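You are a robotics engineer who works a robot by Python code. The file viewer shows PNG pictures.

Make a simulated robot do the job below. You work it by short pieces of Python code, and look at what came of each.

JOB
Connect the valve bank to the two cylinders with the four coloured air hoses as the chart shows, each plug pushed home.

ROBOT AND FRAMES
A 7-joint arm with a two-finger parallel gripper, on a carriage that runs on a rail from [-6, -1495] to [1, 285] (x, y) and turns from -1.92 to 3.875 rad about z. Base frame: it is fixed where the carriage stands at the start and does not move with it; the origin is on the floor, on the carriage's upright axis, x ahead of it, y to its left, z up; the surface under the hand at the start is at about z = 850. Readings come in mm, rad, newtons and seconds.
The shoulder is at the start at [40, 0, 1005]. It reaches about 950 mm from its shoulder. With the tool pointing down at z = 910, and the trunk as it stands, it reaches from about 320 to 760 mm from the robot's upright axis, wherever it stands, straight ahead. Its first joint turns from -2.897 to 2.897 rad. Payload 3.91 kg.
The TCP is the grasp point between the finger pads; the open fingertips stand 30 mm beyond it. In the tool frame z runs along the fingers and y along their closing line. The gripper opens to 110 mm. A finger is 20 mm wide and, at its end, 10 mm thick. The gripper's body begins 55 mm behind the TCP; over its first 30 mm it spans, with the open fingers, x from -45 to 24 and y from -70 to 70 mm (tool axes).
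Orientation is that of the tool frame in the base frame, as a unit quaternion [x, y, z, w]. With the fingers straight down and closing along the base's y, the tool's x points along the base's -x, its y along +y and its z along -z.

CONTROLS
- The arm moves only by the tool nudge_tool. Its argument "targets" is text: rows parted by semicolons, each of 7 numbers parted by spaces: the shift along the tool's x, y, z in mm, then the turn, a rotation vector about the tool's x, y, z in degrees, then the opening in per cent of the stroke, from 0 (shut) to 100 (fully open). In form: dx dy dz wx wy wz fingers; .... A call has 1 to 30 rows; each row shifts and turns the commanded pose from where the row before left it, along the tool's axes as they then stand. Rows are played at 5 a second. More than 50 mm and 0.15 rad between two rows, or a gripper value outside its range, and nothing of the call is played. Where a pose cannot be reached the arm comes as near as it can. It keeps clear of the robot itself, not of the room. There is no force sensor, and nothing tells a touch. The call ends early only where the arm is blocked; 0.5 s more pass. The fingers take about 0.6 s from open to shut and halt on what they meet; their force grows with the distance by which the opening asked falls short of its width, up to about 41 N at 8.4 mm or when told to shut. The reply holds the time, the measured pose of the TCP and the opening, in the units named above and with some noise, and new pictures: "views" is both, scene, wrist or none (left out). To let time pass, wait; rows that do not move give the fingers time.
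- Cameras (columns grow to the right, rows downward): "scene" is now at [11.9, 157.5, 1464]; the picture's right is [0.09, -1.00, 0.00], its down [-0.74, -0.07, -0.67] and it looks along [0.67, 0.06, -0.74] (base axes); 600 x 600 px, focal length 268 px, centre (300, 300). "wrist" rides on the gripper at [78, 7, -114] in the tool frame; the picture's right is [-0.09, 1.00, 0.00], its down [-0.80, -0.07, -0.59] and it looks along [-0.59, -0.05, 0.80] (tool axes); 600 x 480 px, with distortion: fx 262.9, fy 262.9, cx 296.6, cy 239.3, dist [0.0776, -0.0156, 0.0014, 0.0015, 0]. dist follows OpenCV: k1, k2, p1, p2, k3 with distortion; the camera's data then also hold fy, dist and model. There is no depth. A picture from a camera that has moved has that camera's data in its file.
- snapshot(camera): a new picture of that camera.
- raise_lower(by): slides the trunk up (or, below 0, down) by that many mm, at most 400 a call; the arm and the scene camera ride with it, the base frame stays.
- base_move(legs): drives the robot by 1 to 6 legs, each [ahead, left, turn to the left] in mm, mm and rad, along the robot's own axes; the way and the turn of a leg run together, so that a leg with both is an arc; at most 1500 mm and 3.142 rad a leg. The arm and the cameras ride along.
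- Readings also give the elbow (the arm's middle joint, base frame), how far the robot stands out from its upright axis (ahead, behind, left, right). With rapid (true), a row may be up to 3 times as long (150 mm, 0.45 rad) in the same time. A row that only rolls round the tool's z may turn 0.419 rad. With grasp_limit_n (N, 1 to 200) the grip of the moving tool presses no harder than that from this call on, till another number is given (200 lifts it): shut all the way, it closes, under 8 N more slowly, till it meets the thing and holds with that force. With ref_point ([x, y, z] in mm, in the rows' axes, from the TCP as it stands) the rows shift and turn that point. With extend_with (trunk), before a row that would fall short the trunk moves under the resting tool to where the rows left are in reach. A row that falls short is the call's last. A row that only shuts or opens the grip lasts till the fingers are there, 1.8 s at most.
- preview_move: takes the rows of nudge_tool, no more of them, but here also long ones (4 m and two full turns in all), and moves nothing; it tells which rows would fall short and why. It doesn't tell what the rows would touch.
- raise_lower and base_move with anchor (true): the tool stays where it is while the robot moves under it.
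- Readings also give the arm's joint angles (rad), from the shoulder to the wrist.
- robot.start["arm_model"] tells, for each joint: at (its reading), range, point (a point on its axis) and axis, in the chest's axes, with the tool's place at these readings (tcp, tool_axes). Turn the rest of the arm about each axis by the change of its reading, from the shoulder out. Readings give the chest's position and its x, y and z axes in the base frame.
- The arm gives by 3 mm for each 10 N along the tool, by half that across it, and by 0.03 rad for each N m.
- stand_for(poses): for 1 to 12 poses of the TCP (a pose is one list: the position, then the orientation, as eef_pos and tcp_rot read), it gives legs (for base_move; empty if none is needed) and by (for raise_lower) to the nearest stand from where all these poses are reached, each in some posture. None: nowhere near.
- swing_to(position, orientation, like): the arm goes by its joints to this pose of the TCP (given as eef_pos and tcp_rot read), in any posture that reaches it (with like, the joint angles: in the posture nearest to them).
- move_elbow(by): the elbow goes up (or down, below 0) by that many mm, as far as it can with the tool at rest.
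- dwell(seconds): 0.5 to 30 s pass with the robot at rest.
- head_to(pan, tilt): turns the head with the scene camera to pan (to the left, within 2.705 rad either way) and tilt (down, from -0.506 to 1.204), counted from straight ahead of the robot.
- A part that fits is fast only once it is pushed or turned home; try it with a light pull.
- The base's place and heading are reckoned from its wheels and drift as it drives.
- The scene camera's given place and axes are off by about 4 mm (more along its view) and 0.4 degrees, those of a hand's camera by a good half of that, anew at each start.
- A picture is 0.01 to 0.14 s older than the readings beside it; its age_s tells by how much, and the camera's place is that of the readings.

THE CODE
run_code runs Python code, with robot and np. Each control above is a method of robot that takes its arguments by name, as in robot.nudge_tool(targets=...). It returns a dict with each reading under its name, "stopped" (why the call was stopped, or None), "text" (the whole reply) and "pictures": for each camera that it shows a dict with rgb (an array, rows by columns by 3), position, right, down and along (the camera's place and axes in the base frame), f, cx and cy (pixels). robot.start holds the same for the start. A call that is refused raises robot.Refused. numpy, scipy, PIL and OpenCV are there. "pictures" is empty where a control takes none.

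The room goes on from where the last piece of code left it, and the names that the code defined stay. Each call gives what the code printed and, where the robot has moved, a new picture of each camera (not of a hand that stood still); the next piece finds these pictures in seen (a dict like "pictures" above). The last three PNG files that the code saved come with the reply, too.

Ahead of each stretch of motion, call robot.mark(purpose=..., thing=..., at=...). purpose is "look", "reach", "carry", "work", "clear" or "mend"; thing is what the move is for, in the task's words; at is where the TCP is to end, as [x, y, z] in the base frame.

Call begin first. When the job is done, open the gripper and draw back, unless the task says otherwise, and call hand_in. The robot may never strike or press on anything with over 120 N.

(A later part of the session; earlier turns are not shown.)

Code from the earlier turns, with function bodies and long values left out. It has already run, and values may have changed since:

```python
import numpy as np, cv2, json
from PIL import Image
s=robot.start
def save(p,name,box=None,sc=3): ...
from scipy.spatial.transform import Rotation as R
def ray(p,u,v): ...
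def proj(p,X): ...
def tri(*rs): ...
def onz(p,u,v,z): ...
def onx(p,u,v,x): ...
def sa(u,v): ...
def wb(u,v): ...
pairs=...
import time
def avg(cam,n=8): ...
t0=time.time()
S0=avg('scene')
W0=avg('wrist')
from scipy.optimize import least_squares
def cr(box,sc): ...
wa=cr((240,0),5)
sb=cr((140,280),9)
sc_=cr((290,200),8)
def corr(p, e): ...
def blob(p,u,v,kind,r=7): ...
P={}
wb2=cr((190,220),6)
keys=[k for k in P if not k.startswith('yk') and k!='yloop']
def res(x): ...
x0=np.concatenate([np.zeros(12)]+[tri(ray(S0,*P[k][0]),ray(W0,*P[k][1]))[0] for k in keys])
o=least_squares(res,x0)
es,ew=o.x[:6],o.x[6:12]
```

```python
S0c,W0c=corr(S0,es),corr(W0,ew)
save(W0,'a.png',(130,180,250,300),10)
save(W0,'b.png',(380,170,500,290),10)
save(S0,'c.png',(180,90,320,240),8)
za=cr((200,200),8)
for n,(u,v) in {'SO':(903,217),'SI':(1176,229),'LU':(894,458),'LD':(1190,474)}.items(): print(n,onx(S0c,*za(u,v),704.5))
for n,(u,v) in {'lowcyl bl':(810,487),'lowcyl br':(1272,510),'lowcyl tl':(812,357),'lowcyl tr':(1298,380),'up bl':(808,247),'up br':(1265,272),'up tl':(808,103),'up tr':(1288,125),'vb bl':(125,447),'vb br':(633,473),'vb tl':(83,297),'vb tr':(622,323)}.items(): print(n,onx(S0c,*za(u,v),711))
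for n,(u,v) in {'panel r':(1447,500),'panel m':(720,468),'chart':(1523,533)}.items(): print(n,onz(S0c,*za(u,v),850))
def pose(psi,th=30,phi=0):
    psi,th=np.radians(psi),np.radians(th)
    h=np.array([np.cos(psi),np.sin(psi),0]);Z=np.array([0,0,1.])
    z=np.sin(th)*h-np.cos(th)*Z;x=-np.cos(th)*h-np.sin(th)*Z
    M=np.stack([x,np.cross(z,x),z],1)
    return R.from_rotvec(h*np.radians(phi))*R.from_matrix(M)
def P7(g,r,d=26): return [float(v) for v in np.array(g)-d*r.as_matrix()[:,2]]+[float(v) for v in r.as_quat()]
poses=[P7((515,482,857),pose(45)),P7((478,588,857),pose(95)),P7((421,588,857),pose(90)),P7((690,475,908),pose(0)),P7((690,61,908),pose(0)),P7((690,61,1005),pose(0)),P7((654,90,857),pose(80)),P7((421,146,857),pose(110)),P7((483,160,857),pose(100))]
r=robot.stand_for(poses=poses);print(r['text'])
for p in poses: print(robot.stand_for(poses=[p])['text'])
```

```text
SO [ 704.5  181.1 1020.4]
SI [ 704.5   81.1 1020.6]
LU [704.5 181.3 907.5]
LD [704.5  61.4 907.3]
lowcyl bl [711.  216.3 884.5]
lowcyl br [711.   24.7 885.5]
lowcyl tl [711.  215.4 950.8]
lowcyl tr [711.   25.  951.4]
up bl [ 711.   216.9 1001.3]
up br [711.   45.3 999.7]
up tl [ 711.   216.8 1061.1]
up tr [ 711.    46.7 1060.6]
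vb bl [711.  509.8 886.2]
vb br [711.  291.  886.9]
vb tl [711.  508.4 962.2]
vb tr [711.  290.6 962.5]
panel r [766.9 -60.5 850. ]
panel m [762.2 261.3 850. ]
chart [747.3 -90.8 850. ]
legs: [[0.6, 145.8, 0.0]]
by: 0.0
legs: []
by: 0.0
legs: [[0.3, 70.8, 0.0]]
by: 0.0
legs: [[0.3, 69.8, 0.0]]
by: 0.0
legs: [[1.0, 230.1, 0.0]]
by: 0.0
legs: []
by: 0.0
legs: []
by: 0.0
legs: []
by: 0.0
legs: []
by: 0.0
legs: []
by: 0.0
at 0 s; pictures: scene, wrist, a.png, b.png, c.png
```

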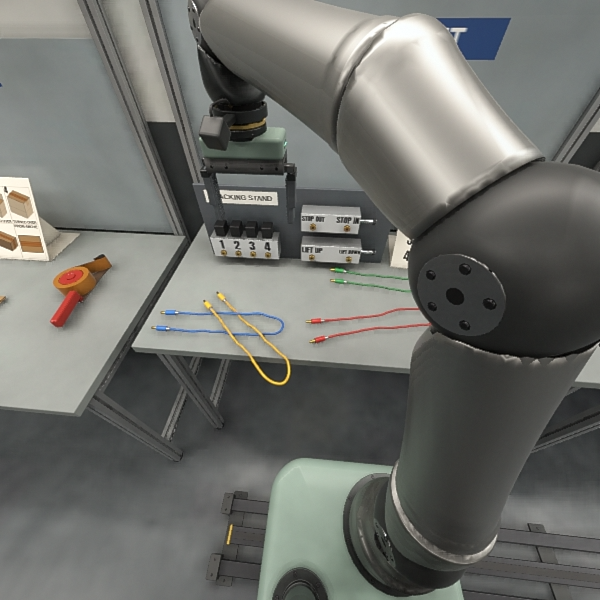

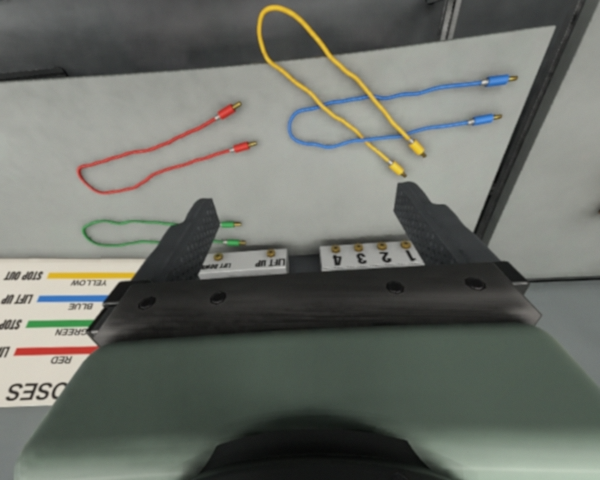

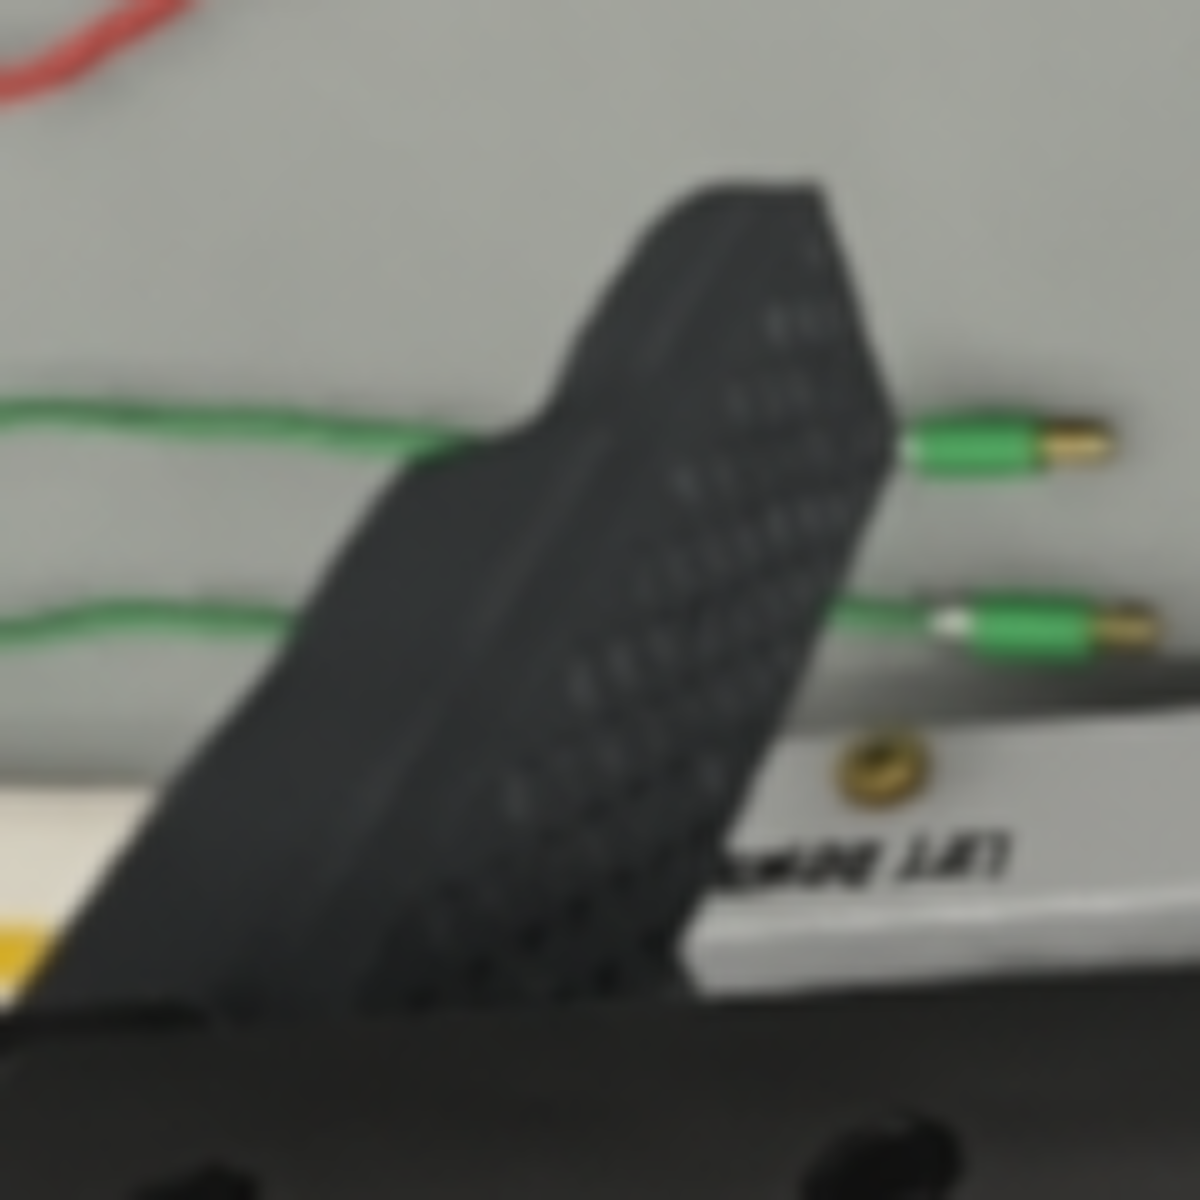

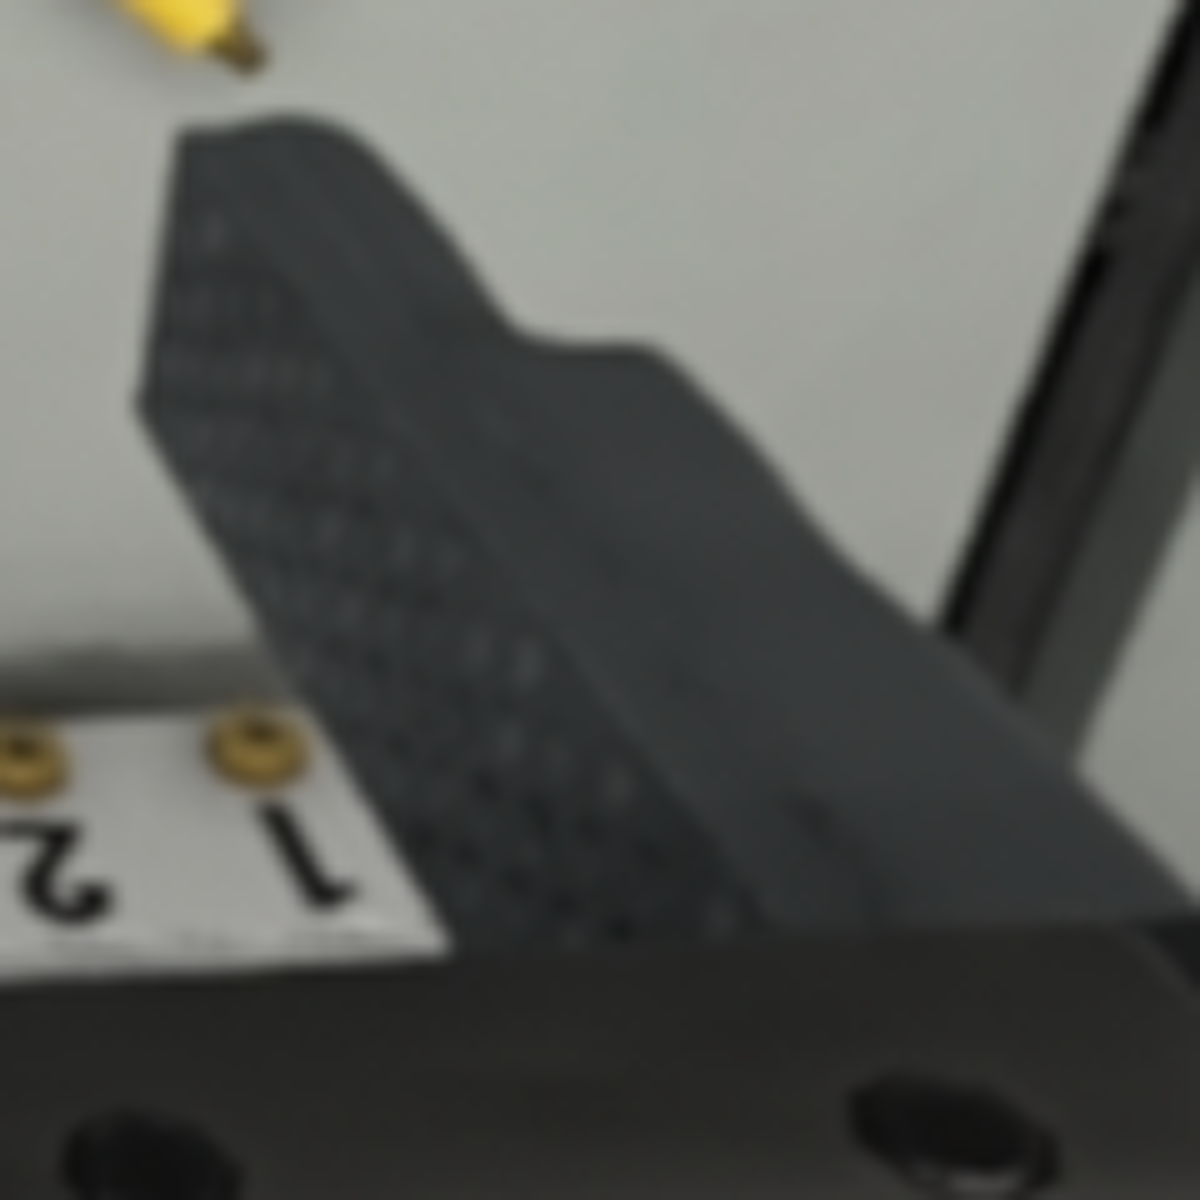

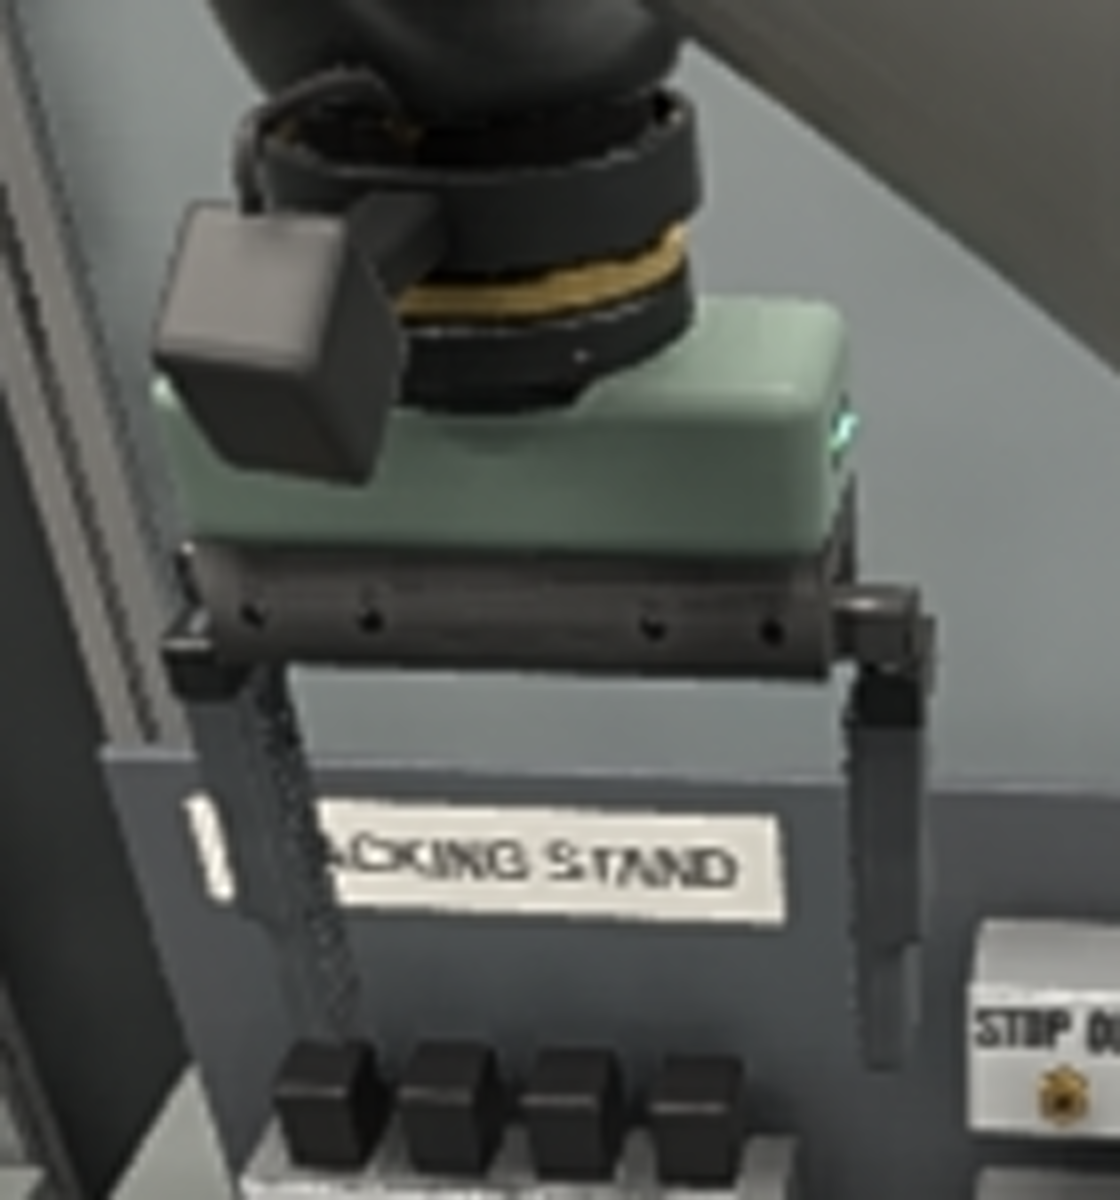

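```python
T0p=np.array(s['eef_pos']);T0r=R.from_quat(s['tcp_rot'])
def toolcam(p,tp,tr):
    q=dict(p);q['position']=tr.inv().apply(np.array(p['position'])-tp)
    for k in('right','down','along'):q[k]=tr.inv().apply(p[k])
    return q
WT=toolcam(W0,T0p,T0r);print({k:np.round(WT[k],4).tolist() for k in('position','right','down','along')})
def ony(p,u,v,y):
    o,d=ray(p,u,v);return o+d*(y-o[1])/d[1]
fa=cr((130,180),10);fb=cr((380,170),10)
for Wx in (WT,corr(WT,ew)):
    print(ony(Wx,*fa(822,180),-54.85),ony(Wx,*fa(897,445),-54.85),ony(Wx,*fb(178,127),54.85),ony(Wx,*fb(135,405),54.85))
fc=cr((180,90),8)
for n,(u,v) in {'green r':(825,545),'green l':(190,535),'black r':(828,675),'slider r':(925,600)}.items():
    print(n,T0r.inv().apply(onx(S0c,*fc(u,v),414.7-22)-T0p))
am=s['arm_model']
AX=np.array(am['axis']);AX/=np.linalg.norm(AX,axis=1)[:,None];PT=np.array(am['point']);Q0=np.array(am['at']);RG=np.array(am['range'])
TA=R.from_matrix(np.array(am['tool_axes']).T)
def fk(q,chest=np.array([0,0,1006.3])):
    Rr=R.identity();t=np.zeros(3);pts=[]
    for i in range(7):
        pts.append(Rr.apply(PT[i])+t+chest)
        Ri=R.from_rotvec(AX[i]*(q[i]-Q0[i]));ti=PT[i]-Ri.apply(PT[i])
        t=Rr.apply(ti)+t;Rr=Rr*Ri
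    return Rr.apply(am['tcp'])+t+chest,Rr*TA,np.array(pts)
def ik(p7,q0,chest,w=0.5):
    tp=np.array(p7[:3]);tr=R.from_quat(p7[3:])
    def f(q):
        p,r,_=fk(q,chest);return np.concatenate([p-tp,(r*tr.inv()).as_rotvec()*300,(q-q0)*w])
    o=least_squares(f,np.clip(q0,RG[:,0]+1e-3,RG[:,1]-1e-3),bounds=(RG[:,0],RG[:,1]))
    return o.x,np.linalg.norm(f(o.x)[:6])
print(fk(Q0)[0])
for by in (200,280):
    ch=np.array([0,by,1006.3])
    for p in poses:
        q,e=ik(p,Q0,ch);print(by,np.round(p[:3]),np.round(q,2).tolist(),round(e,1),fk(q,ch)[2][3])
```

```text
{'position': [78.1, 6.3, -115.2], 'right': [-0.0877, 0.9962, 0.0002], 'down': [-0.8014, -0.0704, -0.5939], 'along': [-0.5916, -0.0522, 0.8046]}
[  3.9 -54.9  37.3] [-15.4 -54.9  35.8] [13.2 54.9 18.3] [-3.9 54.9 18.2]
[  3.9 -54.8  38.2] [-15.7 -54.9  36.8] [14.6 54.9 16.9] [-2.3 54.9 16.7]
green r [ 22.  -52.9 -77.9]
green l [ 22.   56.7 -76.4]
black r [ 22.  -52.3 -56.5]
slider r [ 22.  -69.6 -69.6]
[ 413.7  266.1 1249.3]
200 [506. 473. 880.] [-0.07, 0.51, 0.49, 2.07, -0.48, 0.13, 0.11] 0.0 [ 253.   231.6 1321.6]
200 [479. 575. 880.] [0.15, 0.89, 1.01, 1.77, -0.48, 0.57, -0.74] 0.0 [ 350.3  185.5 1228.5]
200 [421. 575. 880.] [0.15, 0.78, 1.01, 1.97, -0.57, 0.4, -0.48] 0.0 [ 323.6  190.5 1261.9]
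200 [677. 475. 931.] [-0.48, 0.71, -0.01, 1.42, -0.42, 0.57, 0.78] 0.0 [ 285.4  328.5 1269.2]
200 [677.  61. 931.] [0.5, 0.62, 0.35, 1.64, -0.17, 0.41, -0.13] 0.0 [ 265.5   90.3 1294.3]
200 [ 677.   61. 1028.] [0.43, 0.5, 0.24, 1.53, 0.01, 0.62, -0.25] 0.0 [ 237.6  120.4 1323.2]
200 [652.  77. 880.] [0.79, 1.01, 0.79, 1.29, -0.14, 1.07, -1.6] 0.0 [ 295.5  -20.4 1185.2]
200 [425. 134. 880.] [1.29, 0.97, 1.27, 2.03, -0.51, 1.06, -1.68] 0.0 [ 162.3  -98.6 1210.6]
200 [485. 147. 880.] [1.15, 0.94, 1.17, 1.91, -0.41, 0.98, -1.6] 0.0 [ 201.8  -73.6 1218. ]
280 [506. 473. 880.] [0.29, 0.5, 0.69, 2.16, -0.51, 0.12, -0.03] 0.0 [ 247.3  243.5 1324.9]
280 [479. 575. 880.] [0.39, 0.89, 1.1, 1.91, -0.52, 0.58, -0.82] 0.0 [ 335.6  195.9 1233. ]
280 [421. 575. 880.] [0.42, 0.79, 1.13, 2.11, -0.61, 0.42, -0.57] 0.0 [ 309.6  197.1 1263.7]
280 [677. 475. 931.] [-0.35, 0.64, -0.0, 1.57, -0.38, 0.47, 0.65] 0.0 [ 280.4  367.9 1289.7]
280 [677.  61. 931.] [0.67, 0.69, 0.41, 1.53, -0.13, 0.47, -0.31] 0.0 [ 261.   125.8 1276.9]
280 [ 677.   61. 1028.] [0.57, 0.57, 0.28, 1.42, 0.06, 0.68, -0.41] 0.0 [ 242.4  161.6 1307.7]
280 [652.  77. 880.] [0.81, 1.06, 0.71, 1.11, -0.1, 1.22, -1.74] 0.0 [ 295.5   45.1 1165.4]
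280 [425. 134. 880.] [1.34, 0.91, 1.13, 1.92, -0.41, 1.14, -1.94] 0.0 [ 145.3  -12.7 1227.8]
280 [485. 147. 880.] [1.19, 0.91, 1.05, 1.79, -0.32, 1.08, -1.82] 0.0 [ 185.4    2.6 1224.9]
at 0 s; pictures: none, as the robot has not moved
```

```python
robot.mark(purpose="reach",thing="yellow hose plug",at=[415,466,1247])
r=robot.base_move(legs=[[0.8,200,0]])
print(r['text'])
S1=avg('scene',6);W1=avg('wrist',6);r1=r
save(W1,'a.png',None,2.5)
```

```text
t: 1.7
eef_pos: [414.3, 464.0, 1247.9]
tcp_rot: [-0.001, 1.0, -0.001, 0.0]
gripper_width: 109.7
joint angles: [-0.421, 0.187, 0.248, 1.267, -0.047, 1.693, 0.658]
elbow: [133.0, 249.1, 1372.8]
trunk travel left (down, up): [-450.0, 140.0]
robot x, y, heading: [0.1, 199.7, 0.004]
stands out: [468.0, 209.0, 336.0, 1903.0]
chest position: [0.3, 196.9, 1006.5]
chest axes: [[1.0, 0.003, 0.0], [-0.003, 1.0, -0.0001], [0.0, 0.0001, 1.0]]
head pan, tilt: [0.094, 0.836]
at 2 s; pictures: scene, wrist, a.png
```

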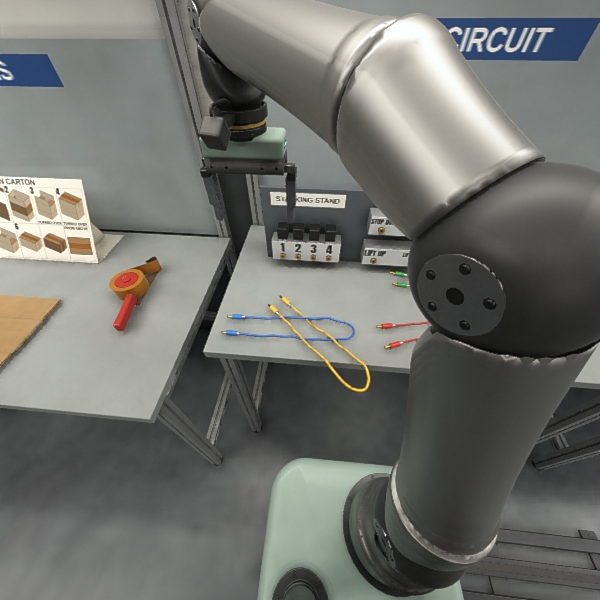

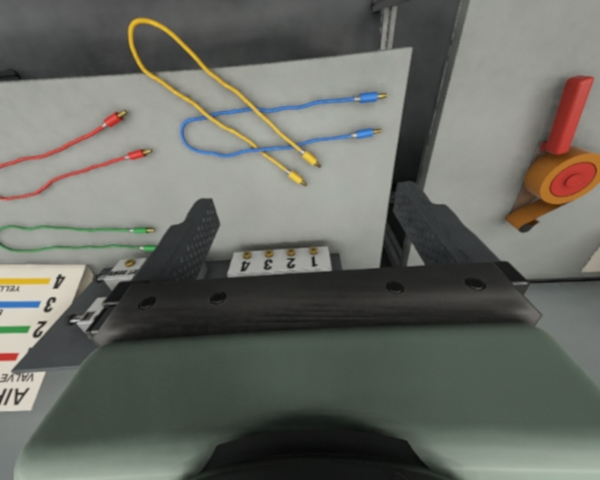

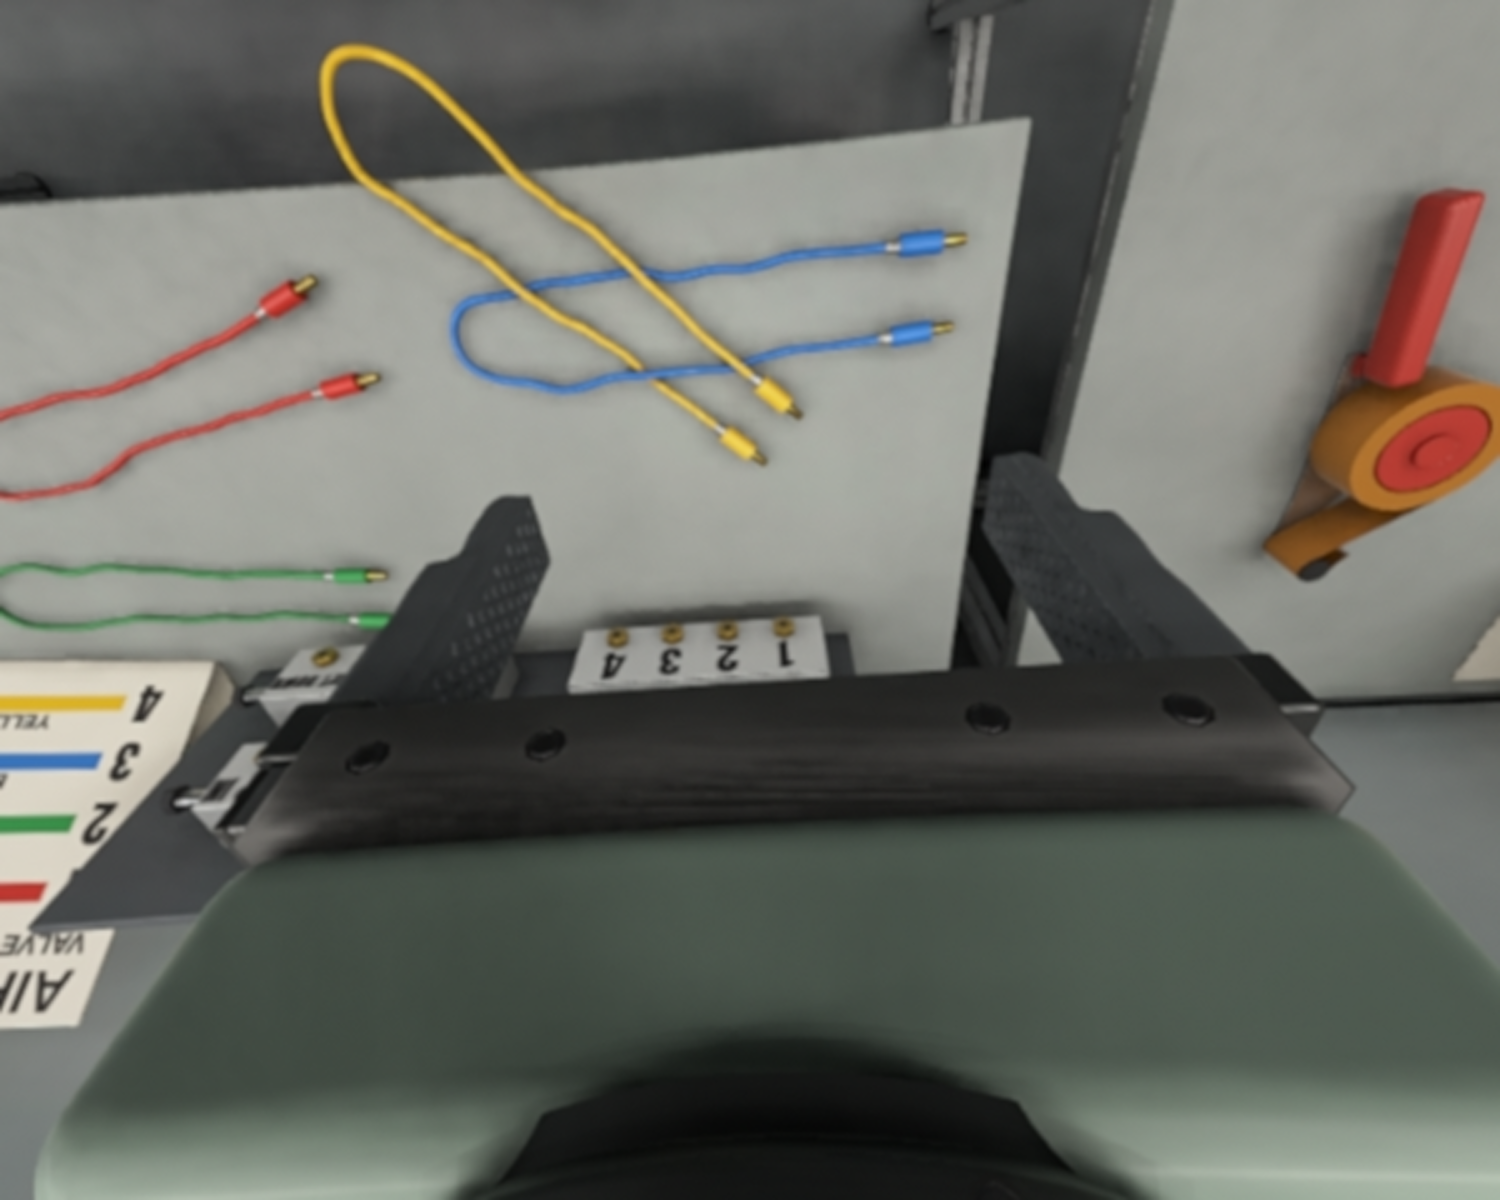

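```python
from scipy.spatial.transform import Slerp
from scipy.interpolate import PchipInterpolator
WT1=toolcam(W1,np.array(r1['eef_pos']),R.from_quat(r1['tcp_rot']));print({k:np.round(WT1[k],4).tolist() for k in('position','right','down','along')})
last=r1
def cur():
    return np.array(last['eef_pos'],float),R.from_quat(last['tcp_rot'])
def rows_from(p0,r0,seq):
    out=[]
    for p,r,g in seq:
        d=r0.inv().apply(p-p0);w=np.degrees((r0.inv()*r).as_rotvec())
        out.append(' '.join('%.3f'%v for v in list(d)+list(w))+' %.1f'%g);p0,r0=p,r
    return '; '.join(out)
def path(wps,g0,step=38,rstep=0.12,start=None,smooth=True):
    # wps: list of (pos,rot,grip%); smooth eased path through them
    p0,r0=start or cur()
    Ps=[p0]+[np.array(w[0],float) for w in wps];Rs=[r0]+[w[1] for w in wps];Gs=[g0]+[w[2] for w in wps]
    L=[0]
    for i in range(1,len(Ps)):
        L.append(L[-1]+max(np.linalg.norm(Ps[i]-Ps[i-1])/step,(Rs[i-1].inv()*Rs[i]).magnitude()/rstep,0.2))
    L=np.array(L);T=L[-1]
    fp=PchipInterpolator(L,np.array(Ps)) if (smooth and len(Ps)>2) else (lambda t:np.array([np.interp(t,L,np.array(Ps)[:,k]) for k in range(3)]))
    fr=Slerp(L,R.concatenate(Rs))
    n=int(np.ceil(T))+2
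    v=np.ones(n);v[0]=v[-1]=0.35
    if n>3: v[1]=v[-2]=0.75
    ts=np.minimum(np.cumsum(v)/v.sum()*T,T)
    return [(fp(t),fr(t),float(np.interp(t,L,Gs))) for t in ts]
def go(seq,start=None,views='none',**kw):
    global last
    p0,r0=start or cur()
    last=robot.nudge_tool(targets=rows_from(p0,r0,seq),views=views,**kw)
    p,r=cur();print('t',last['t'],'stopped',last['stopped'],'pos',p,'err',p-seq[-1][0],'rot err deg',np.round(np.degrees((r*seq[-1][1].inv()).as_rotvec()),2).tolist(),'w',last['gripper_width'],'q',last['joint angles'],'elbow',last['elbow'])
    return last
def prev(seq):
    print(len(seq),robot.preview_move(targets=rows_from(*cur(),seq))['text'])
TH=25
def grasp_pose(front,psi,ztab,clear=1.2,back=24,th=None):
    # front: centre of plug body's front face (xy); lowest finger corner (tool 10,0,30) goes 'back' mm behind it
    r=pose(psi,th or TH);h=np.array([np.cos(np.radians(psi)),np.sin(np.radians(psi)),0])
    c=np.array([front[0],front[1],ztab+clear])-back*h
    return c-r.apply([10,0,30]),r
gp,gr=grasp_pose((520,487),45,850)
pre=gp+np.array([-12,-12,65])
seq=path([(pre,gr,28)],100);print(gp,pre);prev(seq)
```

```text
{'position': [79.4855, 7.2284, -115.3145], 'right': [-0.0866, 0.9963, -0.0007], 'down': [-0.8009, -0.07, -0.5948], 'along': [-0.5925, -0.051, 0.8039]}
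[500.5 467.5 882.6] [488.5 455.5 947.6]
11 every row is in reach
at 2 s; pictures: scene, wrist
```

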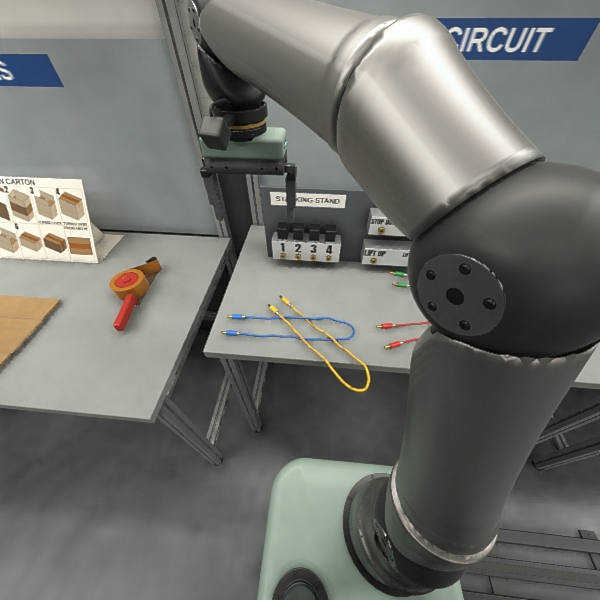

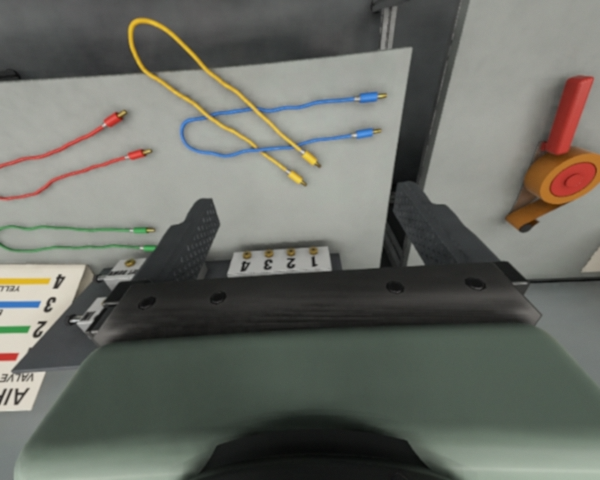

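```python
robot.mark(purpose="reach",thing="yellow hose plug",at=gp.tolist())
go(seq)
HE=[(T0p,T0r,W0),(np.array(r1['eef_pos']),R.from_quat(r1['tcp_rot']),W1)]
def look(n=5):
    w=avg('wrist',n);HE.append((*cur(),w));return w
W2=look();S2=avg('scene',3)
print({k:np.round(toolcam(W2,*cur())[k],4).tolist() for k in('position','right','down','along')})
save(W2,'a.png',(100,40,500,340),4)
```

```text
t 4.4 stopped None pos [486.6 455.7 950.3] err [-1.9  0.2  2.7] rot err deg [0.22, -0.15, -0.06] w 30.8 q [-0.176, 0.309, 0.337, 2.042, 0.07, 0.386, -0.363] elbow [185.8, 235.0, 1354.9]
{'position': [77.0928, 7.1547, -113.0095], 'right': [-0.0867, 0.9963, 0.0023], 'down': [-0.8009, -0.0683, -0.5948], 'along': [-0.5925, -0.0533, 0.8038]}
at 4 s; pictures: scene, wrist, a.png
```

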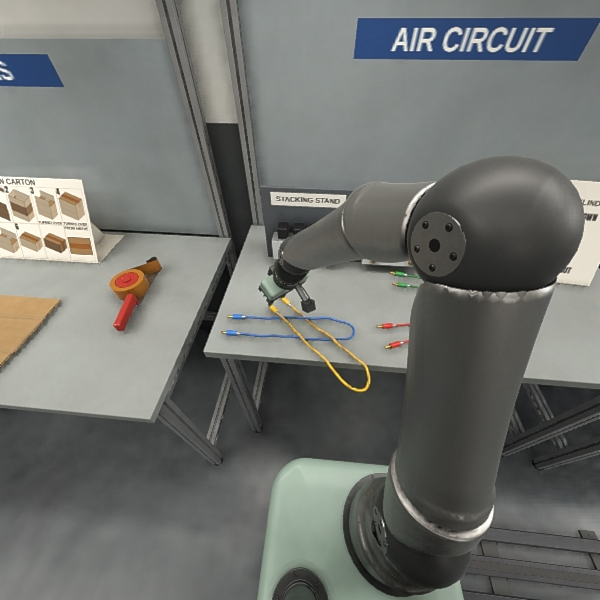

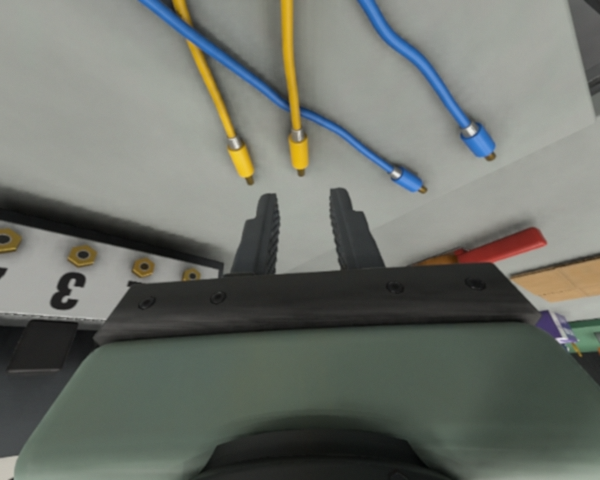

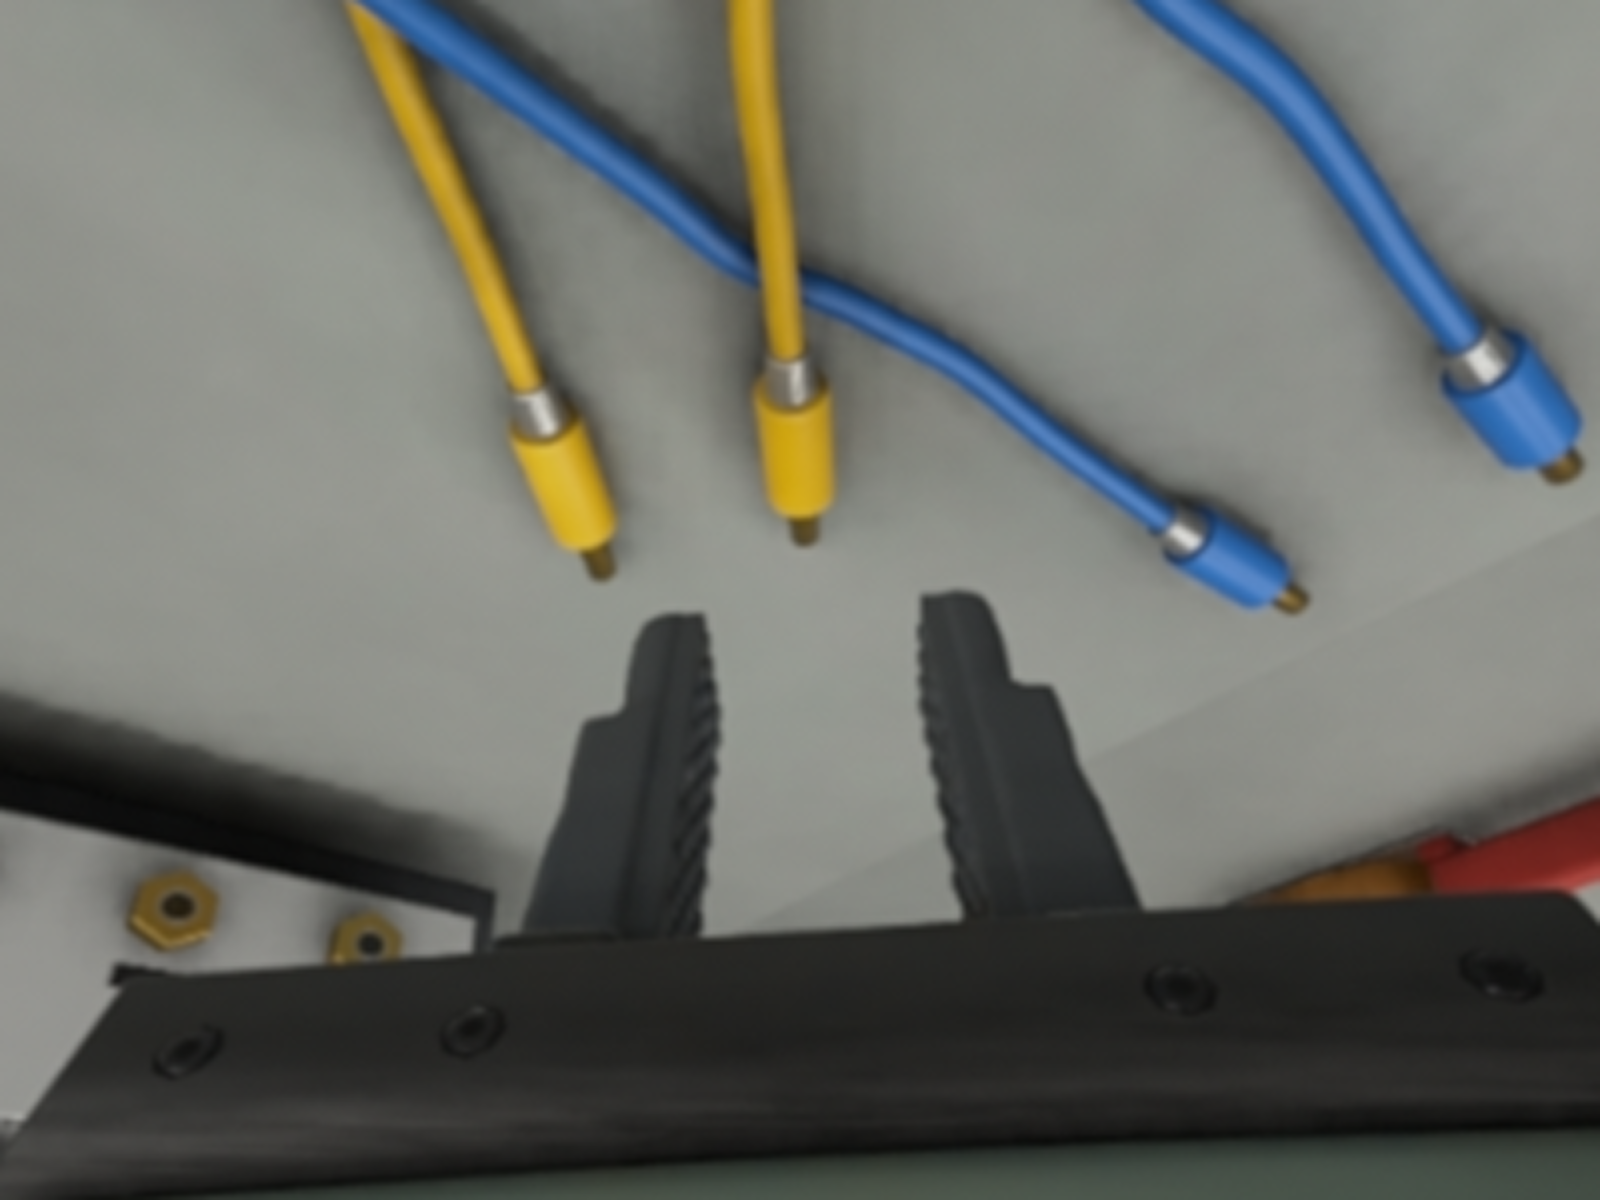

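```python
from scipy.special import erfc
from scipy.spatial import ConvexHull
ANG=np.linspace(0,2*np.pi,36,endpoint=False)
def basis(a):
    a=a/np.linalg.norm(a);u=np.cross(a,[0,0,1.]) if abs(a[2])<.95 else np.cross(a,[0,1.,0]);u/=np.linalg.norm(u);return u,np.cross(u,a)
def circ(c,a,r,ang=ANG):
    u,v=basis(a);return c+r*(np.outer(np.cos(ang),u)+np.outer(np.sin(ang),v))
def fproj(p,X):
    X=np.atleast_2d(X)-p['position'];z=X@p['along'];x=X@p['right']/z;y=X@p['down']/z
    if p.get('dist') is not None:
        k1,k2,p1,p2,k3=p['dist'];r2=x*x+y*y;f=1+k1*r2+k2*r2*r2
        x,y=x*f+2*p1*x*y+p2*(r2+2*x*x),y*f+p1*(r2+2*y*y)+2*p2*x*y
    return np.stack([p['cx']+p['f']*x,p['cy']+p.get('fy',p['f'])*y],1)
def alpha(p,pts,uv,sig):
    h=ConvexHull(fproj(p,pts));sd=(uv@h.equations[:,:2].T+h.equations[:,2]).max(1)
    return 0.5*erfc(sd/(np.sqrt(2)*sig)),sd
def cylp(F,a,s0,s1,r): return np.vstack([circ(F+a*s0,a,r),circ(F+a*s1,a,r)])
DIM=dict(Lb=30.,Rb=7.,Ln=14.,Rn=3.,Lf=9.,Rf=4.2,Rh=3.)
def plug_parts(F,a,D):
    return [cylp(F,a,0,D['Ln'],D['Rn']),cylp(F,a,-D['Lb'],0,D['Rb']),cylp(F,a,-D['Lb']-D['Lf'],-D['Lb'],D['Rf']),cylp(F,a,-D['Lb']-D['Lf']-8,-D['Lb']-D['Lf'],D['Rh'])]
def dirv(psi,el=0): psi,el=np.radians(psi),np.radians(el);return np.array([np.cos(psi)*np.cos(el),np.sin(psi)*np.cos(el),np.sin(el)])
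def plug_roi(p,F,a,D,m=3.5):
    pts=plug_parts(F,a,D)[:3];q=fproj(p,np.vstack(pts));H,W_=p['rgb'].shape[:2]
    u0,v0=np.maximum(q.min(0)-m-1,0).astype(int);u1,v1=np.minimum(q.max(0)+m+2,[W_,H]).astype(int)
    vv,uu=np.mgrid[v0:v1,u0:u1];uv=np.stack([uu.ravel(),vv.ravel()],1).astype(float)
    sd=np.min([alpha(p,x,uv,1)[1] for x in pts],0);uv=uv[sd<m]
    return uv,p['rgb'][uv[:,1].astype(int),uv[:,0].astype(int)].astype(float)
def feat(c,wl=0.25):
    l=c.mean(1,keepdims=True);return np.hstack([(c-l),wl*l])
def plug_res(p,F,a,D,uv,col,sig=0.9,wl=0.25):
    parts=plug_parts(F,a,D)
    order=[0,1,2,3] if (F-a*D['Lb']-p['position'])@a>0 else ([3,2,1,0] if (F-p['position'])@a<0 else [0,3,2,1])
    Wt=np.zeros((len(uv),5));Wt[:,4]=1
    for i in order:
        al=alpha(p,parts[i],uv,sig)[0];Wt*=(1-al)[:,None];Wt[:,i]+=al
    d=uv-uv.mean(0);d/=np.abs(d).max()
    A=np.hstack([Wt,Wt[:,1:2]*d,Wt[:,4:5]*d]);y=feat(col,wl)
    c=np.linalg.solve(A.T@A+1e-3*np.eye(A.shape[1]),A.T@y)
    return (A@c-y).ravel()
def draw(p,name,items,box,sc):
    im=cv2.resize(np.clip(p['rgb'],0,255).astype(np.uint8)[box[1]:box[3],box[0]:box[2]],None,fx=sc,fy=sc,interpolation=cv2.INTER_CUBIC).copy()
    for pts in items:
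        q=(fproj(p,pts)-np.array(box[:2])+.5)*sc-.5
        if len(q)==1: cv2.drawMarker(im,tuple(int(round(v)) for v in q[0]),(255,0,255),cv2.MARKER_CROSS,14,1)
        else: cv2.polylines(im,[np.round(q[ConvexHull(q).vertices]*16).astype(np.int32)],True,(255,0,255),1,cv2.LINE_AA,4)
    if name: Image.fromarray(im).save(name)
    return im
w2=cr((100,40),4)
ew0=np.array([-3.,1.5,1,0,0,0])
W2c=corr(W2,ew0)
init={'yB':((800,495),(792,382)),'yA':((588,528),(540,412)),'bA':((1262,582),(1185,530)),'bB':((1540,438),(1484,357))}
PL={}
for k,(f,b) in init.items():
    F=onz(W2c,*w2(*f),857);B=onz(W2c,*w2(*b),857);PL[k]=np.array([F[0],F[1],np.degrees(np.arctan2(*(F-B)[1::-1]))]);print(k,PL[k],np.linalg.norm(F-B))
dk=['Lb','Rb','Ln','Rn','Lf','Rf']
for it in range(2):
    rois={k:plug_roi(W2c,np.array([v[0],v[1],857]),dirv(v[2]),DIM) for k,v in PL.items()}
    def f(x):
        D=dict(DIM);D.update(zip(dk,x[:6]))
        return np.concatenate([plug_res(W2c,np.array([x[7+3*i],x[8+3*i],857]),dirv(x[9+3*i]),D,*rois[k],sig=x[6]) for i,k in enumerate(PL)])
    o=least_squares(f,np.concatenate([[DIM[k] for k in dk],[.9]]+list(PL.values())),diff_step=None,loss='soft_l1',f_scale=5)
    DIM.update(zip(dk,o.x[:6]));PL={k:o.x[7+3*i:10+3*i] for i,k in enumerate(PL)}
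print({k:round(v,2) for k,v in DIM.items()},o.x[6],PL)
it_=sum([plug_parts(np.array([v[0],v[1],857]),dirv(v[2]),DIM)[:3] for v in PL.values()],[])
draw(W2c,'a.png',it_,(215,115,325,195),12);draw(W2c,'b.png',it_,(380,110,505,200),10)
save(W2,'c.png',(0,215,215,295),7)
```

```text
yB [523.2 490.9  44. ] 28.91978430566641
yA [559.6 461.   47.2] 31.685161325881605
bA [477.1 597.5  92.6] 31.138504429242854
bB [420.9 599.5  88.6] 30.658233767704896
{'Lb': np.float64(27.76), 'Rb': np.float64(6.75), 'Ln': np.float64(14.58), 'Rn': np.float64(2.46), 'Lf': np.float64(9.98), 'Rf': np.float64(5.33), 'Rh': 3.0} 1.4864922279880743 {'yB': array([523.3, 491.6,  45.4]), 'yA': array([558.9, 459.7,  46.9]), 'bA': array([477.3, 596.6,  93.8]), 'bB': array([421. , 598.5,  89.9])}
at 4 s; pictures: a.png, b.png, c.png
```

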